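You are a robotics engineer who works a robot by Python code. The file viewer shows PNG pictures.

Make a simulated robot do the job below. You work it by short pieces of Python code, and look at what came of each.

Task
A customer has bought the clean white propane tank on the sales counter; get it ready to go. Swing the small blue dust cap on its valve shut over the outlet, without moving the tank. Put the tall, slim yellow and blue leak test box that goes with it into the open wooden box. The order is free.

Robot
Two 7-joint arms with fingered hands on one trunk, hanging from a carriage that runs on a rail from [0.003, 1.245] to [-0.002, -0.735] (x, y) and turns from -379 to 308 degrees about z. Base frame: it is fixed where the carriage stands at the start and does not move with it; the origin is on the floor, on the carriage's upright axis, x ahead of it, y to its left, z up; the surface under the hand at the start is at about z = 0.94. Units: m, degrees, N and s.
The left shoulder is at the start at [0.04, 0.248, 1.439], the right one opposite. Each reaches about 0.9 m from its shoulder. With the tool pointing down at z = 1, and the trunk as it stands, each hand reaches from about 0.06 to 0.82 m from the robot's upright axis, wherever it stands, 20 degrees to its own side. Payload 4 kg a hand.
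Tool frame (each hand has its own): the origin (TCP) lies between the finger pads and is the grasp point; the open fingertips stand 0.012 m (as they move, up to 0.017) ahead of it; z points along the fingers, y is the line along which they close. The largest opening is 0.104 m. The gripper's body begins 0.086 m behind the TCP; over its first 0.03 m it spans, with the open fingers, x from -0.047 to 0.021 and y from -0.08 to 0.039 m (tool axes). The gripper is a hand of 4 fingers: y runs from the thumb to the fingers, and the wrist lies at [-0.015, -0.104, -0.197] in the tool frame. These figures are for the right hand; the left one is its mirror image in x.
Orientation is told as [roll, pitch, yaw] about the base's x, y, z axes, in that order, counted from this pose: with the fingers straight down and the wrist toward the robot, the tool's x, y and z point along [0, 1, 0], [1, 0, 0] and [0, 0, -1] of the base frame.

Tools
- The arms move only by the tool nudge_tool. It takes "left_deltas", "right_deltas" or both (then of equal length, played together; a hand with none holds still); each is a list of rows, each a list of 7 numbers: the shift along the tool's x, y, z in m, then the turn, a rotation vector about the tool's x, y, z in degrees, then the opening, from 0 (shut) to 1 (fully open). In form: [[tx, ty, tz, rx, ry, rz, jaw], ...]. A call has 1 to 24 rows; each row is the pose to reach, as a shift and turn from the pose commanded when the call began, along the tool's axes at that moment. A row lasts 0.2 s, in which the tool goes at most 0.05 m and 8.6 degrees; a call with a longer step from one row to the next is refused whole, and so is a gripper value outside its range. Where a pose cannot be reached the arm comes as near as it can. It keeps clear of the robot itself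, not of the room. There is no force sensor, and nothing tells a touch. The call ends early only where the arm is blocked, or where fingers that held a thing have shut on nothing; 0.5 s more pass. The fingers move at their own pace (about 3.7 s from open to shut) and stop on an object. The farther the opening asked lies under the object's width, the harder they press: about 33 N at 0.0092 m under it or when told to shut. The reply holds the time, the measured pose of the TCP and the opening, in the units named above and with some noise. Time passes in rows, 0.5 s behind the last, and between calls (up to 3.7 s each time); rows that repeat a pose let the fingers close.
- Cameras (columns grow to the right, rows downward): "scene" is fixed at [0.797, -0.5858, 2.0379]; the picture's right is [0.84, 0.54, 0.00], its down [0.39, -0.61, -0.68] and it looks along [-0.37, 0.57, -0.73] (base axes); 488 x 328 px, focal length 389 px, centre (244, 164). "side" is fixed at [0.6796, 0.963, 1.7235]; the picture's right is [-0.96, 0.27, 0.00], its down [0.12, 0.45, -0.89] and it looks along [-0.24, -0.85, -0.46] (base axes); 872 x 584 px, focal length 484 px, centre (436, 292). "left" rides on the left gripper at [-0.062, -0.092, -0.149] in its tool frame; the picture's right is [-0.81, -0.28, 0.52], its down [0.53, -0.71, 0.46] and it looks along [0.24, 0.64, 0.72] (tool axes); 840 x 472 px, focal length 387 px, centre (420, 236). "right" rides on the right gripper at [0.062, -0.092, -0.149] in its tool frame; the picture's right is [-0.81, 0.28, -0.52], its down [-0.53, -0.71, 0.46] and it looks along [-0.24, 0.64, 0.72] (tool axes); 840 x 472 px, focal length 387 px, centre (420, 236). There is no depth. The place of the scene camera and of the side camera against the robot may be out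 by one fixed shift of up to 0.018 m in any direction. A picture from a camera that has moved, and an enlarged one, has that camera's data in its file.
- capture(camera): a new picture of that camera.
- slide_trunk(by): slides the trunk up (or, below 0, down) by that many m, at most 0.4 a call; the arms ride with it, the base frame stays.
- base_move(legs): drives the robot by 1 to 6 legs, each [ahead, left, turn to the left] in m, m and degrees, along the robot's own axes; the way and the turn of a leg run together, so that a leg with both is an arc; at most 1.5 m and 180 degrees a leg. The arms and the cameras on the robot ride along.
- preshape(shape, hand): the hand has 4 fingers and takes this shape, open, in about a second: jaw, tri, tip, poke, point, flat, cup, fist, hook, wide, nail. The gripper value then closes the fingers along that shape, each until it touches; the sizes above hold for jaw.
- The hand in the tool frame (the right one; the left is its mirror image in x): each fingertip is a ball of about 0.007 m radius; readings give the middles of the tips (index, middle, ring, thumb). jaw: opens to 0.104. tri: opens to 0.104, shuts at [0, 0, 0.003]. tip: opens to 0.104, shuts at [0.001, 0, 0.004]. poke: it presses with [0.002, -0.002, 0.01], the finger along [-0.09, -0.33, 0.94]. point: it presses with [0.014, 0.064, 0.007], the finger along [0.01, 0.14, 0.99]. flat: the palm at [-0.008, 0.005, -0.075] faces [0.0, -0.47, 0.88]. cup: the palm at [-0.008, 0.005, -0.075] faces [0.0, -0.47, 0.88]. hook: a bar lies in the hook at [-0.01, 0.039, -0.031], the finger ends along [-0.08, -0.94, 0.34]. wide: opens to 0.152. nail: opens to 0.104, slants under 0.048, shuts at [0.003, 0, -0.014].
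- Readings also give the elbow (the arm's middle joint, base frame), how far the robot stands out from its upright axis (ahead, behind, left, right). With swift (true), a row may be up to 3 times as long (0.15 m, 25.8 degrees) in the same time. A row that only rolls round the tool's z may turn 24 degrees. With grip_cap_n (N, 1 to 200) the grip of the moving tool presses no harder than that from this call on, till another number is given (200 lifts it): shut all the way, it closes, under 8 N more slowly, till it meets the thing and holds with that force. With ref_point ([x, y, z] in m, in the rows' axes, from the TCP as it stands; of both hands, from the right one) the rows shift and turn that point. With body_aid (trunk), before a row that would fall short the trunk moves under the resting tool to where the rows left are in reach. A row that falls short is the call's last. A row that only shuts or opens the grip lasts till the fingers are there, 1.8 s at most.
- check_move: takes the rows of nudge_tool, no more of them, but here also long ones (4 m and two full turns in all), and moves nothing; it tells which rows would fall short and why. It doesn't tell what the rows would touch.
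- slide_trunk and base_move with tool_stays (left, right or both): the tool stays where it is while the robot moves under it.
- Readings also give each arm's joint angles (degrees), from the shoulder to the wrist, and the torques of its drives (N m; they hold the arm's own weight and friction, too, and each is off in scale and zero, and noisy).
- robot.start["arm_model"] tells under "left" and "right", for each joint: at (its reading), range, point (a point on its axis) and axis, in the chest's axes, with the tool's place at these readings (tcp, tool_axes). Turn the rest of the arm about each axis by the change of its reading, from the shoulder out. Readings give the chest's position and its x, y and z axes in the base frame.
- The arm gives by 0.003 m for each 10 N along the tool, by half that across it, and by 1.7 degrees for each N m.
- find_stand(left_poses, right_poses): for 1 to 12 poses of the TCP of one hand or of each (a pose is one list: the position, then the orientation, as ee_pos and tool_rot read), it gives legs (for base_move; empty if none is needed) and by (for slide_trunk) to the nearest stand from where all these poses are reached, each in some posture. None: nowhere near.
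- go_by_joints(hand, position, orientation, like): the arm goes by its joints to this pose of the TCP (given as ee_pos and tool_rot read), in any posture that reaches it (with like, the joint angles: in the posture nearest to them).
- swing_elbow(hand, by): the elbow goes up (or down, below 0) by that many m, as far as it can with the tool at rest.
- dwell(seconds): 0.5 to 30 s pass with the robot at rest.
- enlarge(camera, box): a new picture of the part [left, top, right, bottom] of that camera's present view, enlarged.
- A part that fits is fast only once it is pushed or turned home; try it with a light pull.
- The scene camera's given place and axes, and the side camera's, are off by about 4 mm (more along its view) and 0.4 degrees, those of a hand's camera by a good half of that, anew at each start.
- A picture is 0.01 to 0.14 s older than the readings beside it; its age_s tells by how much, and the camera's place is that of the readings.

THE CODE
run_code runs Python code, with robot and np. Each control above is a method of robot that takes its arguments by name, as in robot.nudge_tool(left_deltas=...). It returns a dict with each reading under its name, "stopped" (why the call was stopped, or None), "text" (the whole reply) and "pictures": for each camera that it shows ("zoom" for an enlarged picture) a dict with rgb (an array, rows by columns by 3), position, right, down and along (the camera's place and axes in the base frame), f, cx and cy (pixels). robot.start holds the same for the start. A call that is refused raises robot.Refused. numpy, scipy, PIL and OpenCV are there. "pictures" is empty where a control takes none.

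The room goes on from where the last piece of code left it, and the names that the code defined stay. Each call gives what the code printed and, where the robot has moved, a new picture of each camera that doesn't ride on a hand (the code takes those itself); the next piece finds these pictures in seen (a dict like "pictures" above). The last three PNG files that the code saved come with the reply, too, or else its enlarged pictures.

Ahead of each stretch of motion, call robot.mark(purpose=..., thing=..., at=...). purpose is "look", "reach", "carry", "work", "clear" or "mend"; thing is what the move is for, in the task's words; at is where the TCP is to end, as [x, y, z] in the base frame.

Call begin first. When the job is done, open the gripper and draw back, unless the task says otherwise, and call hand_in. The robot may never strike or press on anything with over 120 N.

Request:
begin()

```text
The code runs in /workdir/runs/start0.
clock: 0.0
left_ee_pos: [0.6294, 0.1517, 1.6434]
left_tool_rot: [-0.1, 0.0, 0.0]
left_gripper_width: 0.1039
left_shape: jaw
left_fingertips: [[-0.007, 0.0583, 0.003], [0.0103, 0.0592, 0.0043], [0.0274, 0.0605, 0.0005], [0.0009, -0.0591, 0.0021]]
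left_joint angles: [115.9, 16.1, -58.9, 52.2, 63.7, -104.5, 29.7]
left_joint torques: [19.4, -1.05, 3.44, 0.65, -0.4, 0.57, 0.2]
left_elbow: [0.3202, 0.3154, 1.5924]
right_ee_pos: [0.4887, -0.3032, 1.5809]
right_tool_rot: [0.0, 0.0, 0.1]
right_gripper_width: 0.1035
right_shape: jaw
right_fingertips: [[0.0051, 0.0578, 0.0024], [-0.0109, 0.0592, 0.0037], [-0.0278, 0.0587, 0.0004], [0.0004, -0.0585, 0.0018]]
right_joint angles: [101.5, 52.3, -46.4, 98.6, -103.0, 114.3, -142.4]
right_joint torques: [13.22, -1.13, 3.23, -0.44, -0.39, -0.91, 0.01]
right_elbow: [0.2444, -0.4917, 1.5007]
trunk travel left (down, up): [-0.561, 0.202]
robot x, y, heading: [0.0027, -0.0003, -0.2]
stands out: [0.705, 0.094, 0.395, 0.573]
chest position: [0.0004, -0.0002, 1.4397]
chest axes: [[1.0, 0.0, 0.0], [0.0, 1.0, 0.0], [0.0, 0.0, 1.0]]
at 0 s; pictures: scene, side
```

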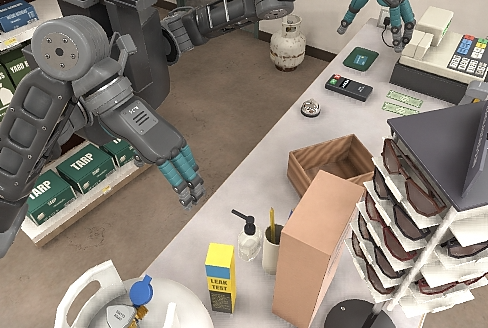

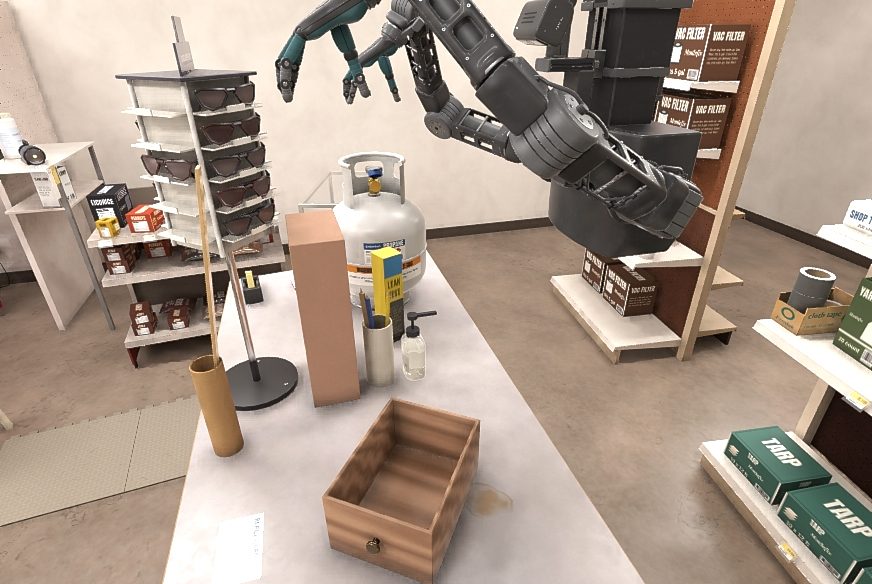

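```python
from PIL import Image
import json
print(robot.start.keys())
print(json.dumps(robot.start['arm_model']))
def sv(p,name,scale=1):
    im=Image.fromarray(np.asarray(p['rgb']).astype(np.uint8))
    if scale!=1: im=im.resize((int(im.width*scale),int(im.height*scale)),Image.LANCZOS)
    im.save(name)
P={}
P['scene0']=robot.start['pictures']['scene'];P['side0']=robot.start['pictures']['side']
r=robot.capture(camera='right');P['r0']=r['pictures']['right'];sv(P['r0'],'r0.png')
r=robot.capture(camera='left');P['l0']=r['pictures']['left'];sv(P['l0'],'l0.png')
print(r['text'])
for k,p in P.items(): print(k,{a:b for a,b in p.items() if a!='rgb'})
```

```text
dict_keys(['stopped', 'text', 'clock', 'left_ee_pos', 'left_tool_rot', 'left_gripper_width', 'left_shape', 'left_fingertips', 'left_joint angles', 'left_joint torques', 'left_elbow', 'right_ee_pos', 'right_tool_rot', 'right_gripper_width', 'right_shape', 'right_fingertips', 'right_joint angles', 'right_joint torques', 'right_elbow', 'trunk travel left (down, up)', 'robot x, y, heading', 'stands out', 'chest position', 'chest axes', 'pictures', 'arm_model'])
{"left": {"at": [115.91, 16.09, -58.91, 52.16, 63.71, -104.53, 29.72], "range": [[-66.0, 170.0], [-23.0, 147.0], [-147.0, 147.0], [2.0, 144.0], [-164.0, 164.0], [-115.0, 115.0], [-172.0, 172.0]], "point": [[0.04, 0.1765, 0.0], [0.04, 0.2483, 0.0], [0.1241, 0.2752, 0.0409], [0.3201, 0.3129, 0.1537], [0.3998, 0.2812, 0.2327], [0.5243, 0.1665, 0.4015], [0.5574, 0.1665, 0.3576]], "axis": [[0.0, -1.0, 0.0], [-0.437, 0.0, 0.8995], [-0.8643, -0.2771, -0.4199], [0.5029, -0.4962, -0.7077], [-0.5206, 0.4797, -0.7063], [-0.3958, -0.8686, -0.2982], [-0.6017, 0.0, 0.7987]], "slides": [false, false, false, false, false, false, false], "tcp": [0.6287, 0.1515, 0.2042], "tool_axes":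 [[-0.0001, 1.0, -0.0001], [1.0, 0.0001, -0.0001], [-0.0001, -0.0001, -1.0]]}, "right": {"at": [101.47, 52.27, -46.35, 98.6, -102.98, 114.3, -142.42], "range": [[-66.0, 170.0], [-23.0, 147.0], [-147.0, 147.0], [2.0, 144.0], [-164.0, 164.0], [-115.0, 115.0], [-172.0, 172.0]], "point": [[0.04, -0.1765, 0.0], [0.04, -0.2483, 0.0], [0.0984, -0.3253, 0.0119], [0.2476, -0.4913, 0.0638], [0.3048, -0.4507, 0.157], [0.3835, -0.3178, 0.3394], [0.4166, -0.3178, 0.2955]], "axis": [[0.0, -1.0, 0.0], [0.1988, 0.0, -0.98], [0.5997, -0.7909, 0.1217], [-0.6789, -0.4224, 0.6006], [0.3292, 0.5561, 0.7632], [-0.4871, 0.7924, -0.3673], [0.6018, -0.0002, -0.7986]], "slides": [false, false, false, false, false, false, false], "tcp": [0.488, -0.3029, 0.1422], "tool_axes": [[-0.0001, 1.0, -0.0003], [1.0, 0.0001, 0.0], [0.0, -0.0003, -1.0]]}}
taken
scene0 {'position': array([ 0.797 , -0.5858,  2.0379]), 'right': array([0.8416, 0.5401, 0.    ]), 'down': array([ 0.3945, -0.6147, -0.683 ]), 'along': array([-0.3689,  0.5748, -0.7304]), 'f': 389.1, 'cx': 244.0, 'cy': 164.0, 'age_s': 0.091}
side0 {'position': array([0.6796, 0.963 , 1.7235]), 'right': array([-0.9631,  0.2691,  0.    ]), 'down': array([ 0.1249,  0.4471, -0.8857]), 'along': array([-0.2384, -0.8531, -0.4642]), 'f': 483.5, 'cx': 436.0, 'cy': 292.0, 'age_s': 0.106}
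r0 {'position': array([ 0.3968, -0.2414,  1.7288]), 'right': array([ 0.2746, -0.8104,  0.5176]), 'down': array([-0.7132, -0.5327, -0.4556]), 'along': array([ 0.645 , -0.244 , -0.7242]), 'f': 386.7, 'cx': 420.0, 'cy': 236.0, 'age_s': 0.088}
l0 {'position': array([0.5369, 0.0887, 1.7913]), 'right': array([-0.2771, -0.8104, -0.5163]), 'down': array([-0.7142,  0.5332, -0.4535]), 'along': array([ 0.6427,  0.243 , -0.7265]), 'f': 386.7, 'cx': 420.0, 'cy': 236.0, 'age_s': 0.096}
at 0 s; pictures: r0.png, l0.png
```

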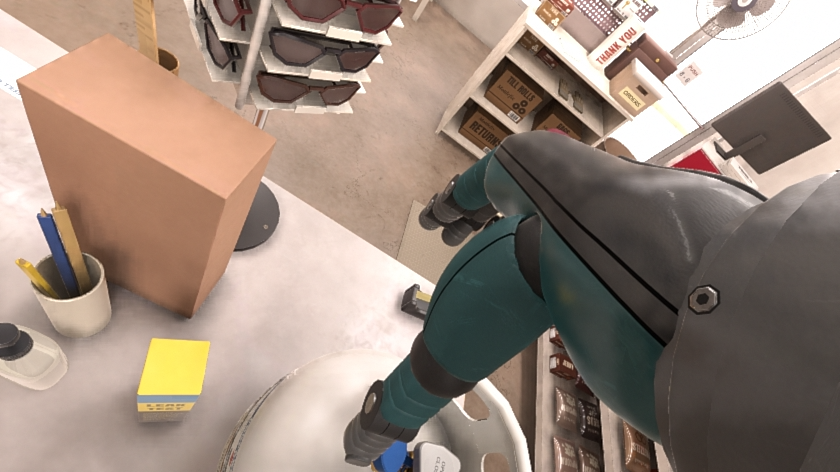

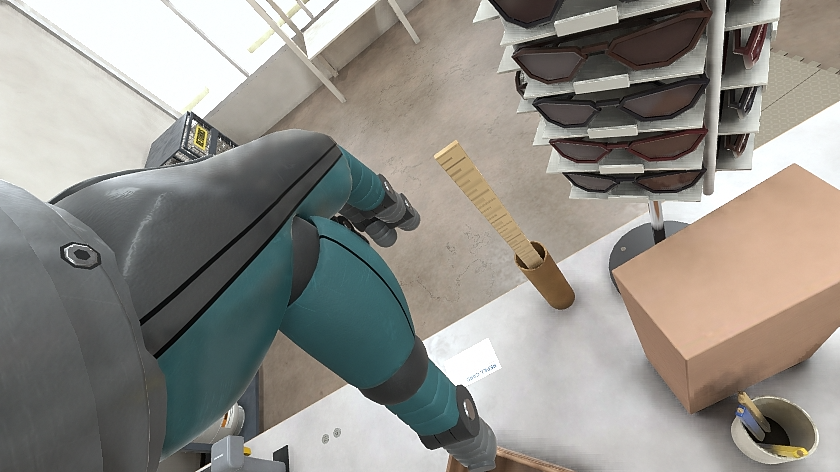

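```python
def zoom(cam,box,name):
    r=robot.enlarge(camera=cam,box=box);p=r['pictures']['zoom'];P[name]=p;sv(p,name+'.png');print(name,p['rgb'].shape,{a:b for a,b in p.items() if a!='rgb'});return p
zoom('scene',[85,255,185,328],'zs_valve')
zoom('side',[325,140,425,220],'zd_valve')
zoom('side',[320,220,470,410],'zd_box')
```

```text
zs_valve (328, 488, 3) {'position': array([ 0.797 , -0.5858,  2.0379]), 'right': array([0.8416, 0.5401, 0.    ]), 'down': array([ 0.3945, -0.6147, -0.683 ]), 'along': array([-0.3689,  0.5748, -0.7304]), 'f': 1748.3, 'cx': 733.8, 'cy': -408.9, 'age_s': 0.091}
zd_valve (584, 872, 3) {'position': array([0.6796, 0.963 , 1.7235]), 'right': array([-0.9631,  0.2691,  0.    ]), 'down': array([ 0.1249,  0.4471, -0.8857]), 'along': array([-0.2384, -0.8531, -0.4642]), 'f': 3529.7, 'cx': 881.3, 'cy': 1109.6, 'age_s': 0.106}
zd_box (584, 872, 3) {'position': array([0.6796, 0.963 , 1.7235]), 'right': array([-0.9631,  0.2691,  0.    ]), 'down': array([ 0.1249,  0.4471, -0.8857]), 'along': array([-0.2384, -0.8531, -0.4642]), 'f': 1486.2, 'cx': 562.0, 'cy': 221.3, 'age_s': 0.106}
at 0 s; pictures: zs_valve.png, zd_valve.png, zd_box.png
```

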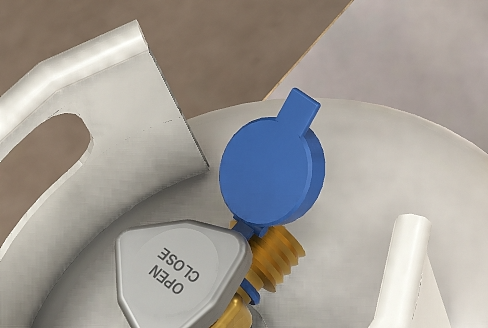

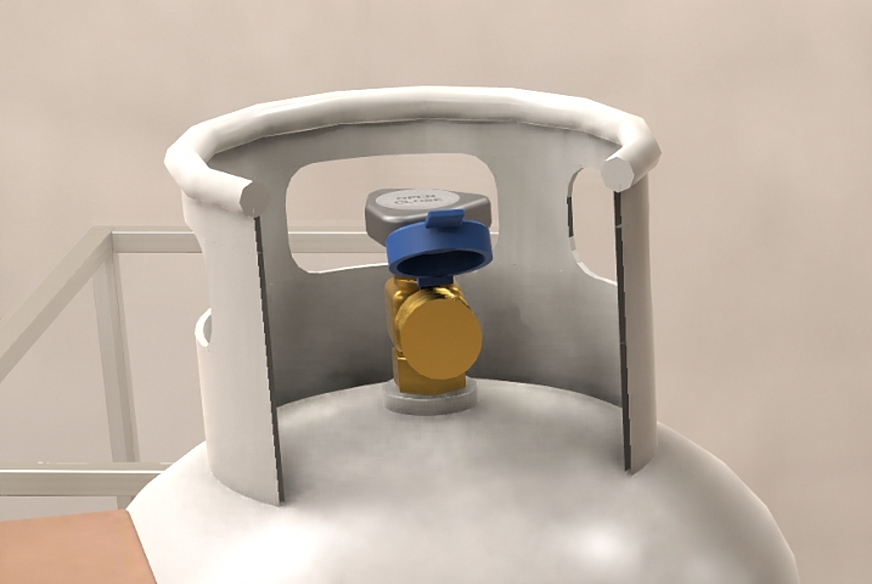

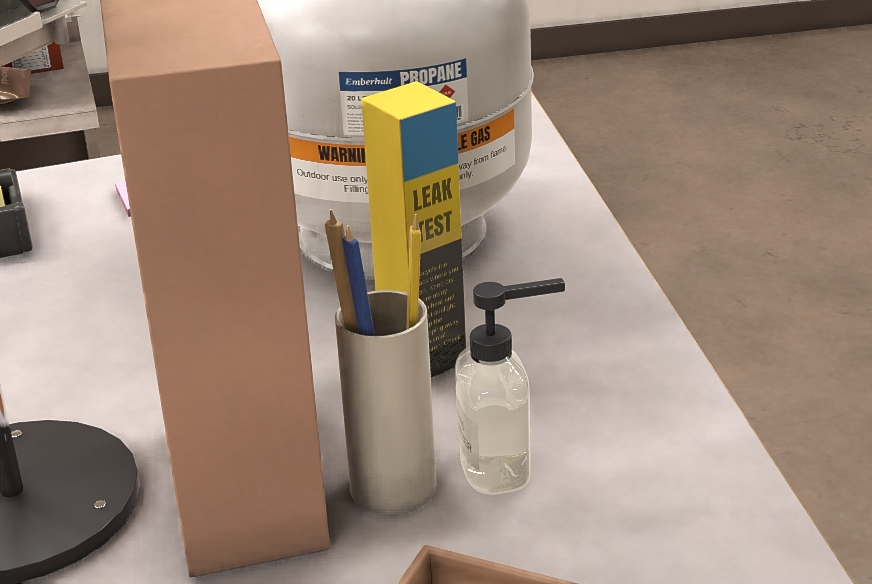

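```python
zoom('scene',[175,200,325,328],'zs_box')
zoom('scene',[270,120,390,210],'zs_crate')
zoom('side',[290,380,510,584],'zd_crate')
```

```text
zs_box (328, 488, 3) {'position': array([ 0.797 , -0.5858,  2.0379]), 'right': array([0.8416, 0.5401, 0.    ]), 'down': array([ 0.3945, -0.6147, -0.683 ]), 'along': array([-0.3689,  0.5748, -0.7304]), 'f': 997.1, 'cx': 228.6, 'cy': -92.2, 'age_s': 0.091}
zs_crate (328, 488, 3) {'position': array([ 0.797 , -0.5858,  2.0379]), 'right': array([0.8416, 0.5401, 0.    ]), 'down': array([ 0.3945, -0.6147, -0.683 ]), 'along': array([-0.3689,  0.5748, -0.7304]), 'f': 1418.1, 'cx': -69.4, 'cy': 160.4, 'age_s': 0.091}
zd_crate (584, 872, 3) {'position': array([0.6796, 0.963 , 1.7235]), 'right': array([-0.9631,  0.2691,  0.    ]), 'down': array([ 0.1249,  0.4471, -0.8857]), 'along': array([-0.2384, -0.8531, -0.4642]), 'f': 1384.2, 'cx': 539.1, 'cy': -251.9, 'age_s': 0.106}
at 0 s; pictures: zs_box.png, zs_crate.png, zd_crate.png
```

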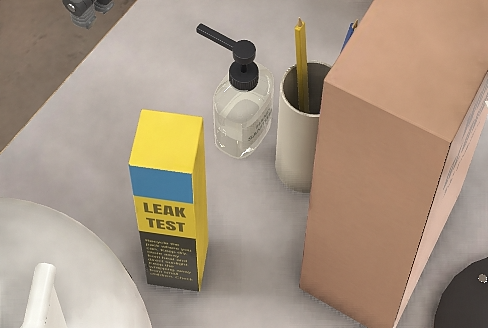

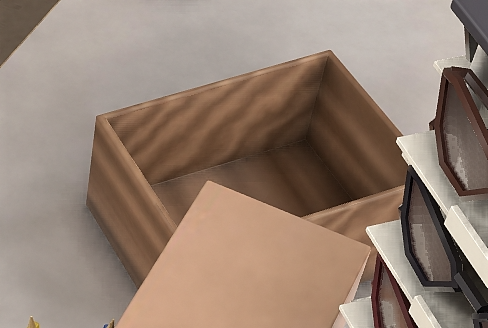

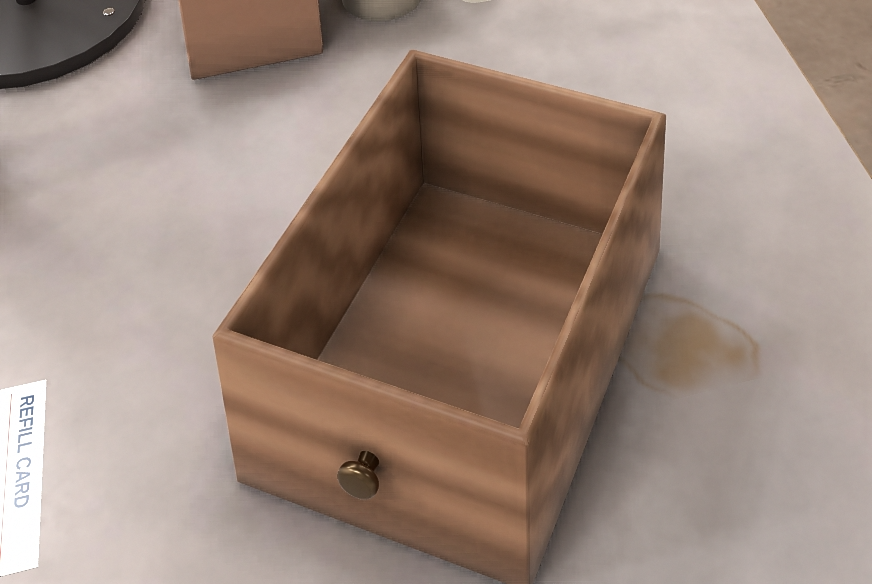

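```python
zoom('right',[60,310,300,445],'zr_box')
zoom('right',[330,360,530,472],'zr_valve')
zoom('side',[355,158,395,200],'zd_valve2')
```

```text
zr_box (472, 840, 3) {'position': array([ 0.3968, -0.2414,  1.7288]), 'right': array([ 0.2746, -0.8104,  0.5176]), 'down': array([-0.7132, -0.5327, -0.4556]), 'along': array([ 0.645 , -0.244 , -0.7242]), 'f': 1352.2, 'cx': 1259.1, 'cy': -258.7, 'age_s': 0.088}
zr_valve (472, 840, 3) {'position': array([ 0.3968, -0.2414,  1.7288]), 'right': array([ 0.2746, -0.8104,  0.5176]), 'down': array([-0.7132, -0.5327, -0.4556]), 'along': array([ 0.645 , -0.244 , -0.7242]), 'f': 1624.3, 'cx': 378.0, 'cy': -519.2, 'age_s': 0.088}
zd_valve2 (584, 872, 3) {'position': array([0.6796, 0.963 , 1.7235]), 'right': array([-0.9631,  0.2691,  0.    ]), 'down': array([ 0.1249,  0.4471, -0.8857]), 'along': array([-0.2384, -0.8531, -0.4642]), 'f': 6723.3, 'cx': 1284.2, 'cy': 1863.2, 'age_s': 0.106}
at 0 s; pictures: zr_box.png, zr_valve.png, zd_valve2.png
```

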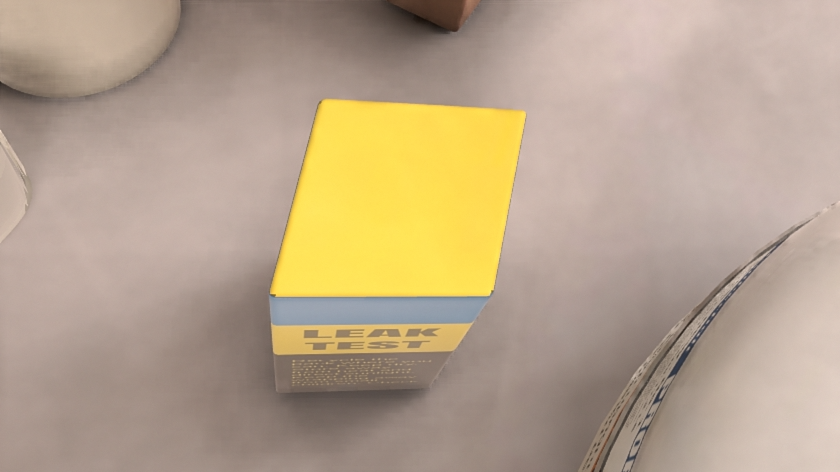

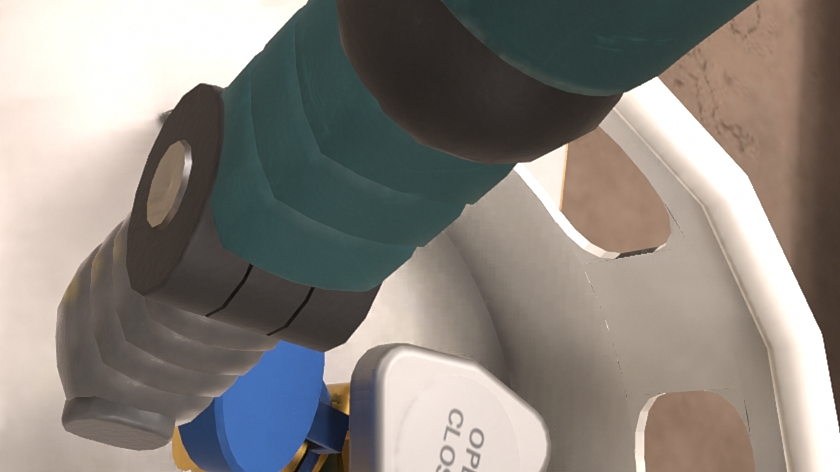

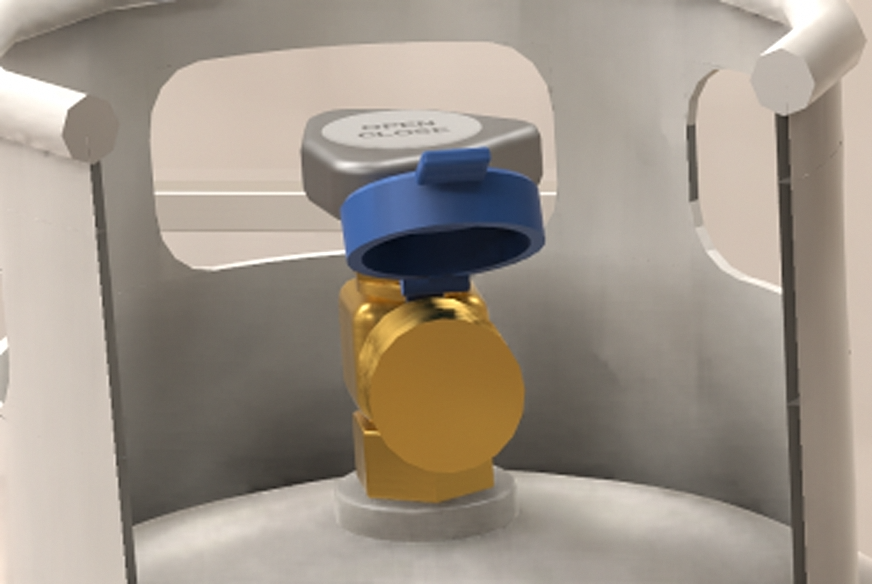

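```python
np.set_printoptions(precision=4,suppress=True,linewidth=150)
def ray(p,uv):
    if isinstance(p,str): p=P[p]
    d=p['along']+p['right']*(uv[0]-p['cx'])/p['f']+p['down']*(uv[1]-p['cy'])/p['f']
    return np.array(p['position']),d/np.linalg.norm(d)
def proj(p,X):
    if isinstance(p,str): p=P[p]
    d=np.array(X)-p['position'];z=d@p['along']
    return np.stack([p['cx']+p['f']*(d@p['right'])/z,p['cy']+p['f']*(d@p['down'])/z],-1)
def tri(*obs):
    A=np.zeros((3,3));b=np.zeros(3);R=[]
    for p,uv in obs:
        o,d=ray(p,uv);M=np.eye(3)-np.outer(d,d);A+=M;b+=M@o;R.append((o,M))
    X=np.linalg.solve(A,b)
    return X,np.array([np.linalg.norm(M@(X-o)) for o,M in R])
def onz(p,uv,z):
    o,d=ray(p,uv);return o+d*(z-o[2])/d[2]
S=dict(py=(202,117),px=(194,170),my=(129,165),mx=(141,110))
D=dict(py=(400,120),px=(363,99),my=(415,82),mx=(456,101))
Rr=dict(py=(321,99),px=(526,111),my=(494,295),mx=(270,295))
for k in S:
    print(k,tri(('zs_box',S[k]),('zd_box',D[k])),tri(('zs_box',S[k]),('zr_box',Rr[k])),tri(('zd_box',D[k]),('zr_box',Rr[k])))
print('crate')
print(tri(('zs_crate',(97,116)),('zd_crate',(665,114))))
print(tri(('zs_crate',(331,50)),('zd_crate',(527,437))))
print('valve')
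print('tab tip',tri(('zs_valve',(307,95)),('zd_valve2',(455,152))))
print('collar end mx',tri(('zs_valve',(140,33)),('zd_valve',(618,172))))
print('collar end px',tri(('zs_valve',(414,219)),('zd_valve',(255,198))))
print('wheel',tri(('zs_valve',(175,270)),('zd_valve2',(400,128))))
print('brown top',tri(('zs_box',(324,81)),('r0',(222,199))),tri(('zs_crate',(208,181)),('zd_box',(280,60))),tri(('zs_crate',(371,246)),('zd_box',(109,80))))
```

```text
py (array([ 0.5043, -0.18  ,  1.217 ]), array([0.0026, 0.0026])) (array([ 0.5076, -0.1709,  1.2104]), array([0.0067, 0.0067])) (array([ 0.5061, -0.1667,  1.2244]), array([0.0021, 0.0021]))
px (array([ 0.5284, -0.2301,  1.2183]), array([0.0033, 0.0033])) (array([ 0.5319, -0.2228,  1.2109]), array([0.0051, 0.0051])) (array([ 0.529 , -0.2187,  1.2248]), array([0.0022, 0.0022]))
my (array([ 0.4767, -0.2577,  1.2178]), array([0.0024, 0.0024])) (array([ 0.4786, -0.2482,  1.2067]), array([0.0065, 0.0065])) (array([ 0.4783, -0.2426,  1.2252]), array([0.0012, 0.0012]))
mx (array([ 0.4512, -0.2051,  1.2177]), array([0.003, 0.003])) (array([ 0.4541, -0.1947,  1.208 ]), array([0.0073, 0.0073])) (array([ 0.4538, -0.1899,  1.2258]), array([0.0024, 0.0024]))
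crate
(array([0.4112, 0.3062, 1.0769]), array([0.0027, 0.0027]))
(array([0.5638, 0.5127, 1.0788]), array([0.0037, 0.0037]))
valve
tab tip (array([ 0.4754, -0.4015,  1.3965]), array([0.0027, 0.0027]))
collar end mx (array([ 0.4036, -0.4194,  1.403 ]), array([0.0027, 0.0027]))
collar end px (array([ 0.5461, -0.4193,  1.4024]), array([0.0024, 0.0024]))
wheel (array([ 0.4755, -0.4782,  1.384 ]), array([0.0029, 0.0029]))
brown top (array([ 0.621, -0.159,  1.352]), array([0.0064, 0.0064])) (array([0.6136, 0.0279, 1.3617]), array([0.002, 0.002])) (array([0.7222, 0.0324, 1.3617]), array([0.0014, 0.0014]))
at 0 s; pictures: none, as the robot has not moved
```

```python
zoom('right',[0,20,400,330],'zr_brown')
zoom('left',[420,150,840,472],'zl_brown')
zoom('side',[260,190,420,420],'zd_brown')
```

```text
zr_brown (472, 840, 3) {'position': array([ 0.3968, -0.2414,  1.7288]), 'right': array([ 0.2746, -0.8104,  0.5176]), 'down': array([-0.7132, -0.5327, -0.4556]), 'along': array([ 0.645 , -0.244 , -0.7242]), 'f': 588.8, 'cx': 639.5, 'cy': 328.9, 'age_s': 0.088}
zl_brown (472, 840, 3) {'position': array([0.5369, 0.0887, 1.7913]), 'right': array([-0.2771, -0.8104, -0.5163]), 'down': array([-0.7142,  0.5332, -0.4535]), 'along': array([ 0.6427,  0.243 , -0.7265]), 'f': 566.9, 'cx': 224.3, 'cy': 126.1, 'age_s': 0.096}
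zd_brown (584, 872, 3) {'position': array([0.6796, 0.963 , 1.7235]), 'right': array([-0.9631,  0.2691,  0.    ]), 'down': array([ 0.1249,  0.4471, -0.8857]), 'along': array([-0.2384, -0.8531, -0.4642]), 'f': 1227.7, 'cx': 679.8, 'cy': 259.0, 'age_s': 0.106}
at 0 s; pictures: zr_brown.png, zl_brown.png, zd_brown.png
```

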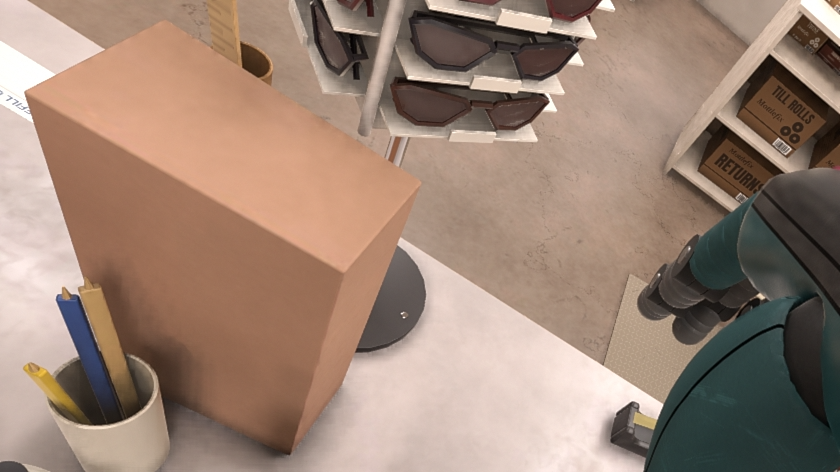

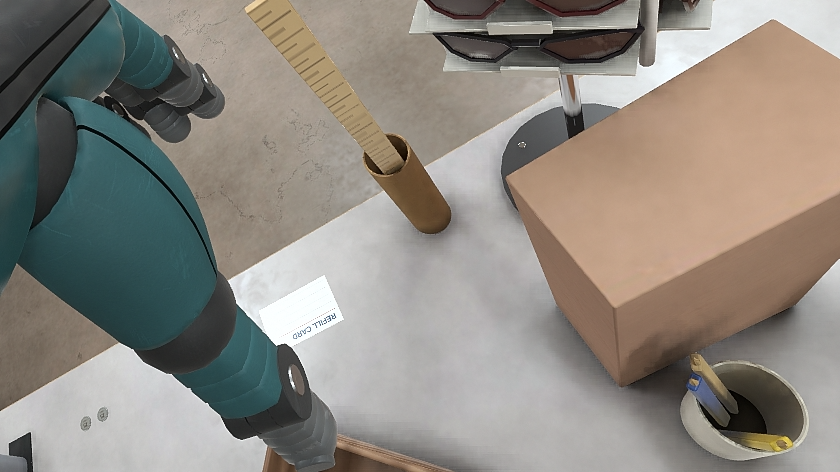

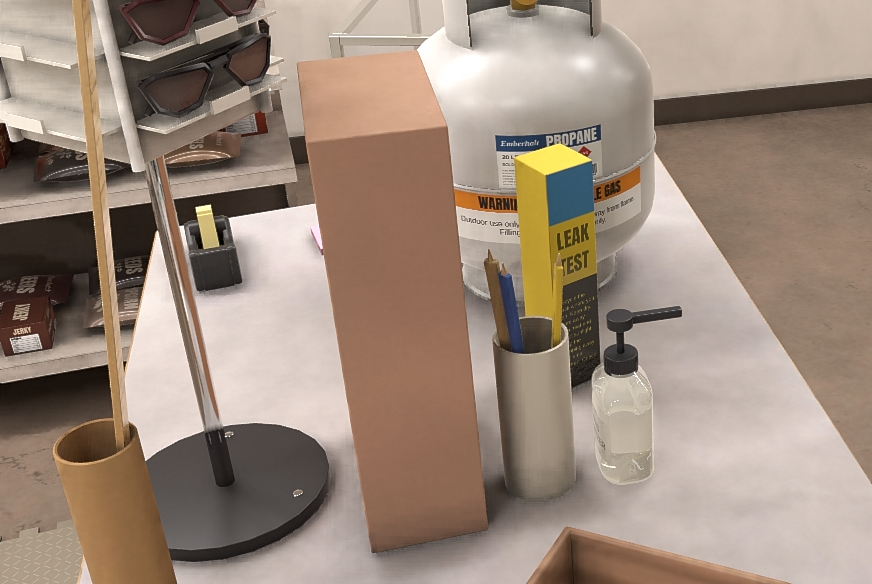

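```python
zoom('side',[265,20,415,120],'zd_f')
zoom('scene',[150,160,225,215],'zs_f')
zoom('scene',[250,160,400,328],'zs_brown')
```

```text
zd_f (584, 872, 3) {'position': array([0.6796, 0.963 , 1.7235]), 'right': array([-0.9631,  0.2691,  0.    ]), 'down': array([ 0.1249,  0.4471, -0.8857]), 'along': array([-0.2384, -0.8531, -0.4642]), 'f': 2810.9, 'cx': 994.1, 'cy': 1582.6, 'age_s': 0.106}
zs_f (328, 488, 3) {'position': array([ 0.797 , -0.5858,  2.0379]), 'right': array([0.8416, 0.5401, 0.    ]), 'down': array([ 0.3945, -0.6147, -0.683 ]), 'along': array([-0.3689,  0.5748, -0.7304]), 'f': 2320.5, 'cx': 580.9, 'cy': 23.9, 'age_s': 0.091}
zs_brown (328, 488, 3) {'position': array([ 0.797 , -0.5858,  2.0379]), 'right': array([0.8416, 0.5401, 0.    ]), 'down': array([ 0.3945, -0.6147, -0.683 ]), 'along': array([-0.3689,  0.5748, -0.7304]), 'f': 759.7, 'cx': 85.9, 'cy': 7.8, 'age_s': 0.091}
at 0 s; pictures: zd_f.png, zs_f.png, zs_brown.png
```

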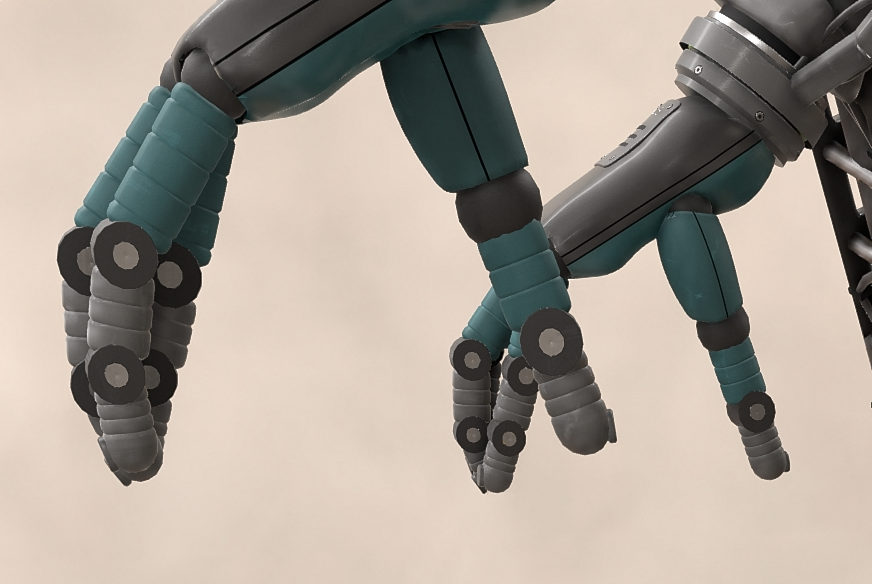

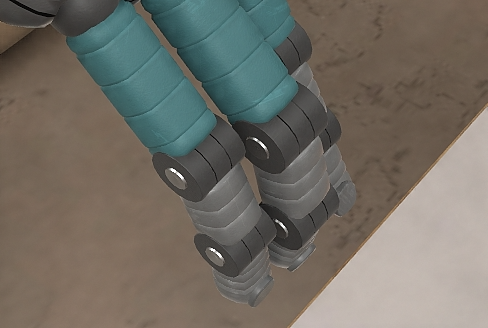

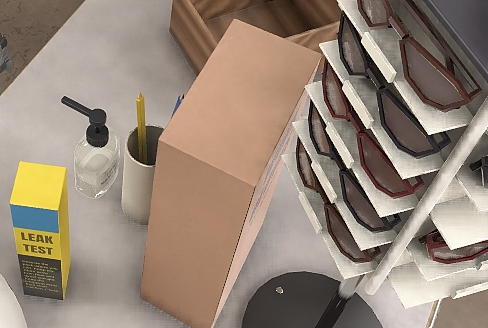

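```python
from scipy.spatial.transform import Rotation as Rot
from scipy.optimize import least_squares
R0=np.array([[0,1,0],[1,0,0],[0,0,-1.]]).T
def rpy2R(rpy): return Rot.from_euler('xyz',rpy,degrees=True).as_matrix()@R0
def R2rpy(R): return Rot.from_matrix(R@R0.T).as_euler('xyz',degrees=True)
st=robot.start
def tips(r,h): return np.array(r[h+'_ee_pos'])+np.array(r[h+'_fingertips'])@rpy2R(r[h+'_tool_rot']).T
print(proj('zd_f',tips(st,'left')),proj('zd_f',tips(st,'right')),proj('zs_f',tips(st,'right')))
print(proj('zr_brown',tips(st,'right')),proj('zr_valve',tips(st,'right')),proj('zl_brown',tips(st,'left')))
def camof(n):
    p=P[n]
    if np.linalg.norm(p['position']-P['scene0']['position'])<1e-3: return 0
    if np.linalg.norm(p['position']-P['side0']['position'])<1e-3: return 1
    return 2 if n.startswith(('zr','r')) else 3
L={}
for k in S: L['box_'+k]=[('zs_box',S[k]),('zd_box',D[k]),('zr_box',Rr[k])]
L['cr1']=[('zs_crate',(97,116)),('zd_crate',(665,114))]
L['cr2']=[('zs_crate',(331,50)),('zd_crate',(527,437))]
L['tab']=[('zs_valve',(307,95)),('zd_valve2',(455,152))]
L['col_mx']=[('zs_valve',(140,33)),('zd_valve',(618,172))]
L['wheel']=[('zs_valve',(175,270)),('zd_valve2',(400,128))]
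L['br_mxpy']=[('zs_brown',(235,19)),('zd_brown',(447,125)),('zr_brown',(25,92)),('zl_brown',(613,306))]
L['br_pxpy']=[('zs_brown',(322,54)),('zd_brown',(305,141)),('zr_brown',(164,20)),('zl_brown',(505,177))]
L['br_mxmy']=[('zs_brown',(159,139)),('zd_brown',(417,51)),('zr_brown',(342,273))]
L['br_pxmy']=[('zs_brown',(254,185)),('zd_brown',(298,62)),('zr_brown',(421,182)),('zl_brown',(774,19))]
L['brb_mxpy']=[('zd_brown',(487,530)),('zl_brown',(622,387))]
L['brb_mxmy']=[('zs_box',(299,287)),('zr_brown',(290,455)),('zl_brown',(795,306))]
L['brb_pxpy']=[('zd_brown',(372,552)),('zl_brown',(557,307))]
L['boxb_my']=[('zs_box',(148,284)),('zr_box',(427,389))]
L['ypen']=[('zs_box',(300,18)),('zd_box',(415,213)),('zr_brown',(23,367))]
known=[('zd_f',(583,428),tips(st,'left')[3]),('zd_f',(130,447),tips(st,'left')[2]),('zd_f',(768,462),tips(st,'right')[3]),('zd_f',(497,477),tips(st,'right')[0]),('zs_f',(240,281),tips(st,'right')[2])]
def corr(n,c):
    p=dict(P[n]);i=camof(n);t=c[3+6*i:6+6*i];w=c[6+6*i:9+6*i]
    A=np.stack([p['right'],p['down'],p['along']],1)
    p['position']=p['position']+A@t+(c[:3] if i<2 else 0)
    A=A@Rot.from_rotvec(w).as_matrix()
    p['right'],p['down'],p['along']=A.T
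    return p
f0=[389.1,483.5,386.7,386.7]
def BA():
    keys=list(L);X0=np.array([tri(*L[k])[0] for k in keys])
    sig=np.array([.01]*3+([.003,.003,.005]+[np.radians(.3)]*3)*2+([.002,.002,.003]+[np.radians(.2)]*3)*2)
    def res(x):
        c=x[:27];X=x[27:].reshape(-1,3);o=list(c/sig);C={}
        def cc(n):
            if n not in C: C[n]=corr(n,c)
            return C[n]
        for k,Xk in zip(keys,X):
            for n,uv in L[k]:
                o+=list((proj(cc(n),Xk)-uv)/P[n]['f']*f0[camof(n)]/0.5)
        for n,uv,Xk in known: o+=list((proj(cc(n),Xk)-uv)/P[n]['f']*f0[camof(n)]/0.8)
        return np.array(o)
    s=least_squares(res,np.r_[np.zeros(27),X0.ravel()],loss='soft_l1')
    print('rms',np.sqrt(np.mean(s.fun[27:]**2)),s.x[:3],s.x[3:27].reshape(4,6))
    return s.x[:27],dict(zip(keys,s.x[27:].reshape(-1,3)))
cal,XL=BA()
for k,v in XL.items(): print(k,v)
```

```text
[[121.8053 468.3096]
 [119.2053 481.3198]
 [111.8873 473.1187]
 [574.4098 454.7097]] [[488.9192 501.1373]
 [481.3993 500.024 ]
 [477.3667 487.0846]
 [760.0428 489.3017]] [[364.3029 172.6328]
 [331.527  219.6577]
 [287.7297 255.9552]
 [  9.394    4.6925]]
[[664.1519 307.0556]
 [696.7155 328.8036]
 [736.0799 349.1808]
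 [564.4714 642.2445]] [[ 446.0062 -579.4613]
 [ 535.8383 -519.4659]
 [ 644.4313 -463.2521]
 [ 171.0216  345.2115]] [[200.4506 101.8493]
 [166.9757 125.5134]
 [127.3628 141.6282]
 [288.0279 429.9642]]
rms 0.6163776714258892 [ 0.0047  0.0117 -0.0021] [[ 0.0014 -0.0001  0.0037  0.0007 -0.0024  0.0012]
 [ 0.     -0.0008  0.0012 -0.0051 -0.0015  0.0022]
 [ 0.0016 -0.     -0.002  -0.0009 -0.0015  0.0013]
 [-0.0014  0.0014  0.0017  0.0035 -0.0013  0.0001]]
box_py [ 0.5098 -0.1652  1.2119]
box_px [ 0.5335 -0.2182  1.2125]
box_my [ 0.4807 -0.2431  1.2114]
box_mx [ 0.4564 -0.1891  1.2124]
cr1 [0.4157 0.3191 1.0721]
cr2 [0.5673 0.5252 1.0745]
tab [ 0.4796 -0.3873  1.3898]
col_mx [ 0.4077 -0.4053  1.3963]
wheel [ 0.4797 -0.464   1.3769]
br_mxpy [0.6187 0.0403 1.3576]
br_pxpy [0.7262 0.0441 1.357 ]
br_mxmy [ 0.6239 -0.1559  1.3561]
br_pxmy [ 0.7315 -0.1535  1.3572]
brb_mxpy [0.6183 0.0386 0.9409]
brb_mxmy [ 0.6238 -0.1551  0.9447]
brb_pxpy [0.7228 0.0455 0.9442]
boxb_my [ 0.4793 -0.2412  0.94  ]
ypen [ 0.5228 -0.0089  1.2029]
at 0 s; pictures: none, as the robot has not moved
```

```python
def C(n): return corr(n,cal)
for uv in [(413,49),(665,114),(527,437),(214,335)]: print('crate rim',onz(C('zd_crate'),uv,1.073))
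for uv in [(417,57),(652,118),(521,428),(230,330)]: print('crate rim in',onz(C('zd_crate'),uv,1.073))
print('floor corner', [onz(C('zd_crate'),(424,182),z) for z in (.945,.95,.955)], [onz(C('zs_crate'),(307,141),z) for z in (.945,.95,.955)])
print('outer bottom', [onz(C('zd_crate'),(238,481),z) for z in (.935,.94,.945)])
print('disp top',tri((C('zs_box'),(244,48)),(C('zd_box'),(489,289))),'nozzle',tri((C('zs_box'),(198,27)),(C('zd_box'),(564,283))))
print('ruler top',tri((C('l0'),(445,148)),(C('side0'),(198,167))))
print('rack',tri((C('scene0'),(387,121)),(C('side0'),(256,72))))
zoom('scene',[120,268,170,328],'zs_valve2');sv(P['zs_valve2'],'zs_valve2.png',2.5)
zoom('right',[355,425,440,472],'zr_valve2')
zoom('side',[100,0,400,260],'zd_rack')
```

```text
crate rim [0.5653 0.2096 1.073 ]
crate rim [0.4161 0.3199 1.073 ]
crate rim [0.5667 0.524  1.073 ]
crate rim [0.7179 0.4166 1.073 ]
crate rim in [0.5643 0.2188 1.073 ]
crate rim in [0.4257 0.3212 1.073 ]
crate rim in [0.5684 0.5182 1.073 ]
crate rim in [0.7091 0.4157 1.073 ]
floor corner [array([0.563 , 0.2104, 0.945 ]), array([0.5638, 0.2153, 0.95  ]), array([0.5645, 0.2202, 0.955 ])] [array([0.5701, 0.5241, 0.945 ]), array([0.5712, 0.5191, 0.95  ]), array([0.5722, 0.514 , 0.955 ])]
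outer bottom [array([0.7184, 0.4093, 0.935 ]), array([0.7182, 0.4129, 0.94  ]), array([0.718 , 0.4165, 0.945 ])]
disp top (array([ 0.4672, -0.0235,  1.1207]), array([0.0004, 0.0004])) nozzle (array([ 0.4056, -0.0241,  1.1158]), array([0.0001, 0.0001]))
ruler top (array([0.8434, 0.1175, 1.536 ]), array([0.0005, 0.0005]))
rack (array([ 0.7422, -0.0936,  1.6609]), array([0.0007, 0.0007]))
zs_valve2 (328, 488, 3) {'position': array([ 0.797 , -0.5858,  2.0379]), 'right': array([0.8416, 0.5401, 0.    ]), 'down': array([ 0.3945, -0.6147, -0.683 ]), 'along': array([-0.3689,  0.5748, -0.7304]), 'f': 2127.1, 'cx': 785.2, 'cy': -568.5, 'age_s': 0.091}
zr_valve2 (472, 840, 3) {'position': array([ 0.3968, -0.2414,  1.7288]), 'right': array([ 0.2746, -0.8104,  0.5176]), 'down': array([-0.7132, -0.5327, -0.4556]), 'along': array([ 0.645 , -0.244 , -0.7242]), 'f': 3821.9, 'cx': 642.4, 'cy': -1860.2, 'age_s': 0.088}
zd_rack (584, 872, 3) {'position': array([0.6796, 0.963 , 1.7235]), 'right': array([-0.9631,  0.2691,  0.    ]), 'down': array([ 0.1249,  0.4471, -0.8857]), 'along': array([-0.2384, -0.8531, -0.4642]), 'f': 1086.1, 'cx': 853.8, 'cy': 655.9, 'age_s': 0.106}
at 0 s; pictures: zs_valve2.png, zr_valve2.png, zd_rack.png
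```

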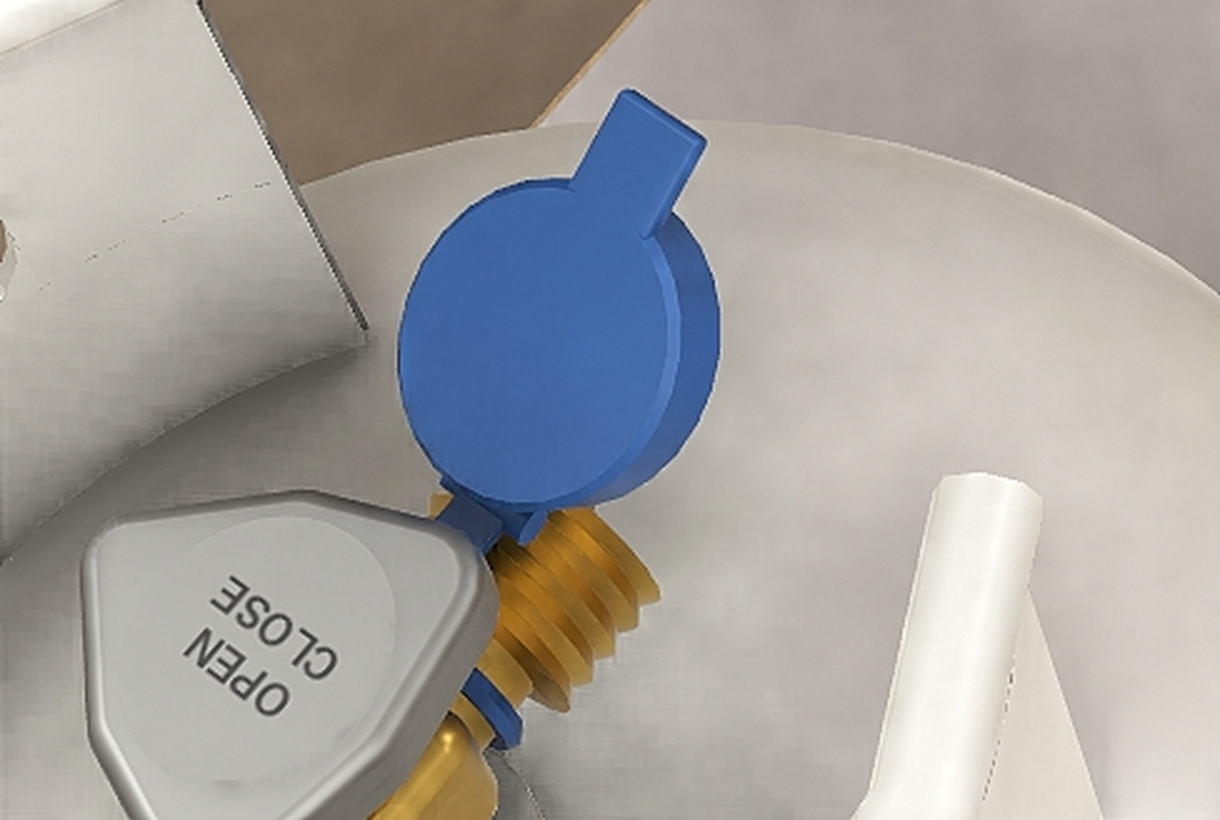

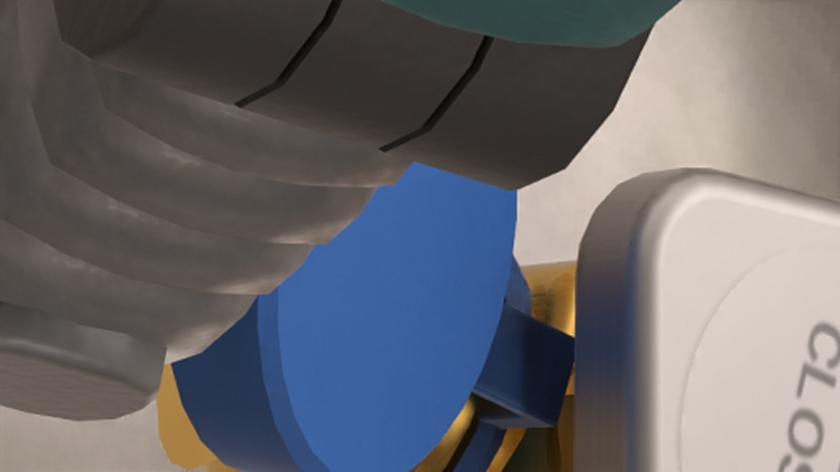

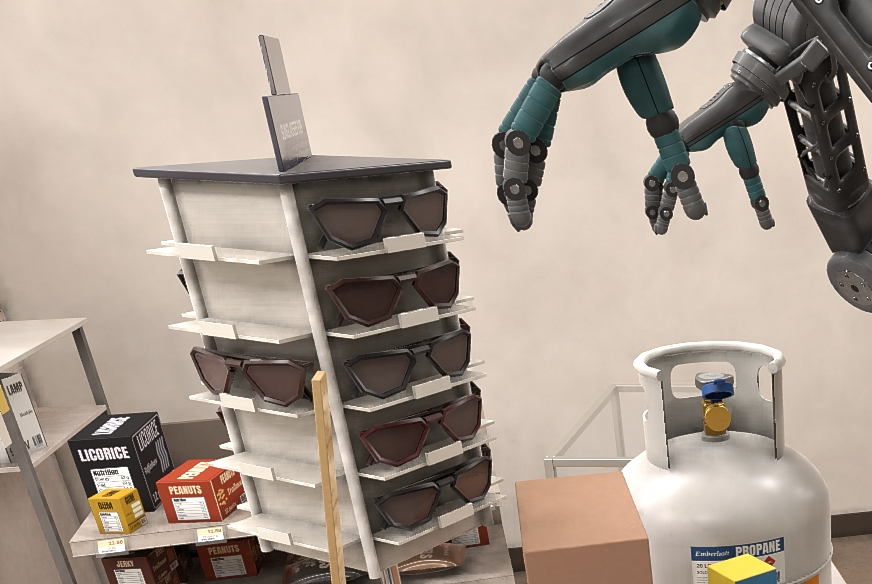

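```python
from PIL import ImageDraw
cs,cd,cr=C('zs_valve2'),C('zd_valve2'),C('zr_valve2')
ph=np.linspace(0,2*np.pi,721)
def capmodel(q,th=None):
    H=q[:3];psi,t,a,u0,u1,Rc,Rf,b,uo,Ro=q[3:13]
    if th is not None:t=th
    o=np.array([-np.sin(psi),np.cos(psi),0]);s=np.array([np.cos(psi),np.sin(psi),0]);z=np.array([0,0,1.])
    u=o*np.cos(t)+z*np.sin(t);v=-o*np.sin(t)+z*np.cos(t)
    circ=lambda c,e1,e2,R:c+R*(np.cos(ph)[:,None]*e1+np.sin(ph)[:,None]*e2)
    return dict(face=circ(H-a*v+u1*u,s,v,Rf),rim=circ(H-a*v+u0*u,s,v,Rc),out=circ(H-a*z+uo*o,s,z,Ro),
      tabp=(H-b*v+u1*u+.007*s)[None],tabm=(H-b*v+u1*u-.007*s)[None],hp=(H+.0072*s)[None],hm=(H-.0072*s)[None])
obs=[(cs,'face',np.array([(402,340),(420,440),(470,492),(520,502),(600,470),(650,405),(668,330),(655,260),(560,188),(490,195),(430,255)])/2.5),
(cs,'rim',np.array([(720,330),(712,265),(705,395),(660,465),(610,500)])/2.5),
(cs,'tabp',np.array([(705,138)])/2.5),(cs,'tabm',np.array([(624,88)])/2.5),(cs,'hp',np.array([(533,527)])/2.5),
(cs,'out',np.array([(660,595),(640,555),(598,512)])/2.5),
(cd,'rim',np.array([(345,255),(380,276),(440,277),(510,264),(546,238)])),
(cd,'tabp',np.array([(421,151)])),(cd,'tabm',np.array([(490,147)])),(cd,'hp',np.array([(402,287)])),(cd,'hm',np.array([(470,283)])),
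(cd,'out',np.array([(370,398),(447,320),(524,394),(450,472),(393,452),(503,340)])),
(cd,'face',np.array([(345,200),(380,179),(510,171)])),
(cr,'face',np.array([(278,320),(290,410),(325,465),(440,450),(490,340),(515,230)])),
]
def rs(q):
    M=capmodel(q);o=[]
    for c,k,U in obs:
        pr=proj(c,M[k])
        if c is cd: pr=pr+q[13:15]*c['f']/1.4
        if c is cr: pr=pr+q[15:17]*c['f']/.35
        sc=np.linalg.norm(q[:3]-c['position'])/c['f']
        if len(pr)==1:o+=list((pr[0]-U[0])*sc/.0004)
        else:o+=list(np.linalg.norm(pr[None]-U[:,None],axis=2).min(1)*sc/.0004)
    return np.r_[o,q[13:17]/.0015]
q0=np.array([.48,-.43,1.352,0,2.1,.023,0,.013,.0215,.02,.058,.012,.0167,0,0,0,0])
s=least_squares(rs,q0,x_scale=[.01]*3+[.3,.3]+[.01]*12,diff_step=None);qc=s.x
print(qc,np.degrees(qc[3:5]),np.sqrt(np.mean(s.fun**2)))
def overlay(c,M,name,sc=1,col='red'):
    im=Image.fromarray(c['rgb'].astype(np.uint8));im=im.resize((int(im.width*sc),int(im.height*sc)),Image.LANCZOS);d=ImageDraw.Draw(im)
    for m,cl in zip(M,['red','lime','cyan']):
      for k,X in m.items():
        for u in (proj(c,X)*sc)[::12]: d.ellipse([u[0]-1.5,u[1]-1.5,u[0]+1.5,u[1]+1.5],fill=cl)
    im.save(name)
M=[capmodel(qc),capmodel(qc,0)]
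overlay(cs,M,'o1.png',2);overlay(cd,M,'o2.png');overlay(cr,M,'o3.png')
print('collar foot mx',tri((C('zs_valve2'),(366/2.5,333/2.5)),(C('zd_valve'),(628,472))))
```

```text
[ 0.479  -0.429   1.3522 -0.0218  2.0861  0.0217  0.001   0.0125  0.0207  0.0195  0.0548  0.0112  0.0165  0.0001 -0.0004 -0.002  -0.0003] [ -1.2471 119.5256] 1.546732457766786
collar foot mx (array([ 0.4084, -0.4052,  1.2741]), array([0.0002, 0.0002]))
at 0 s; pictures: o1.png, o2.png, o3.png
```

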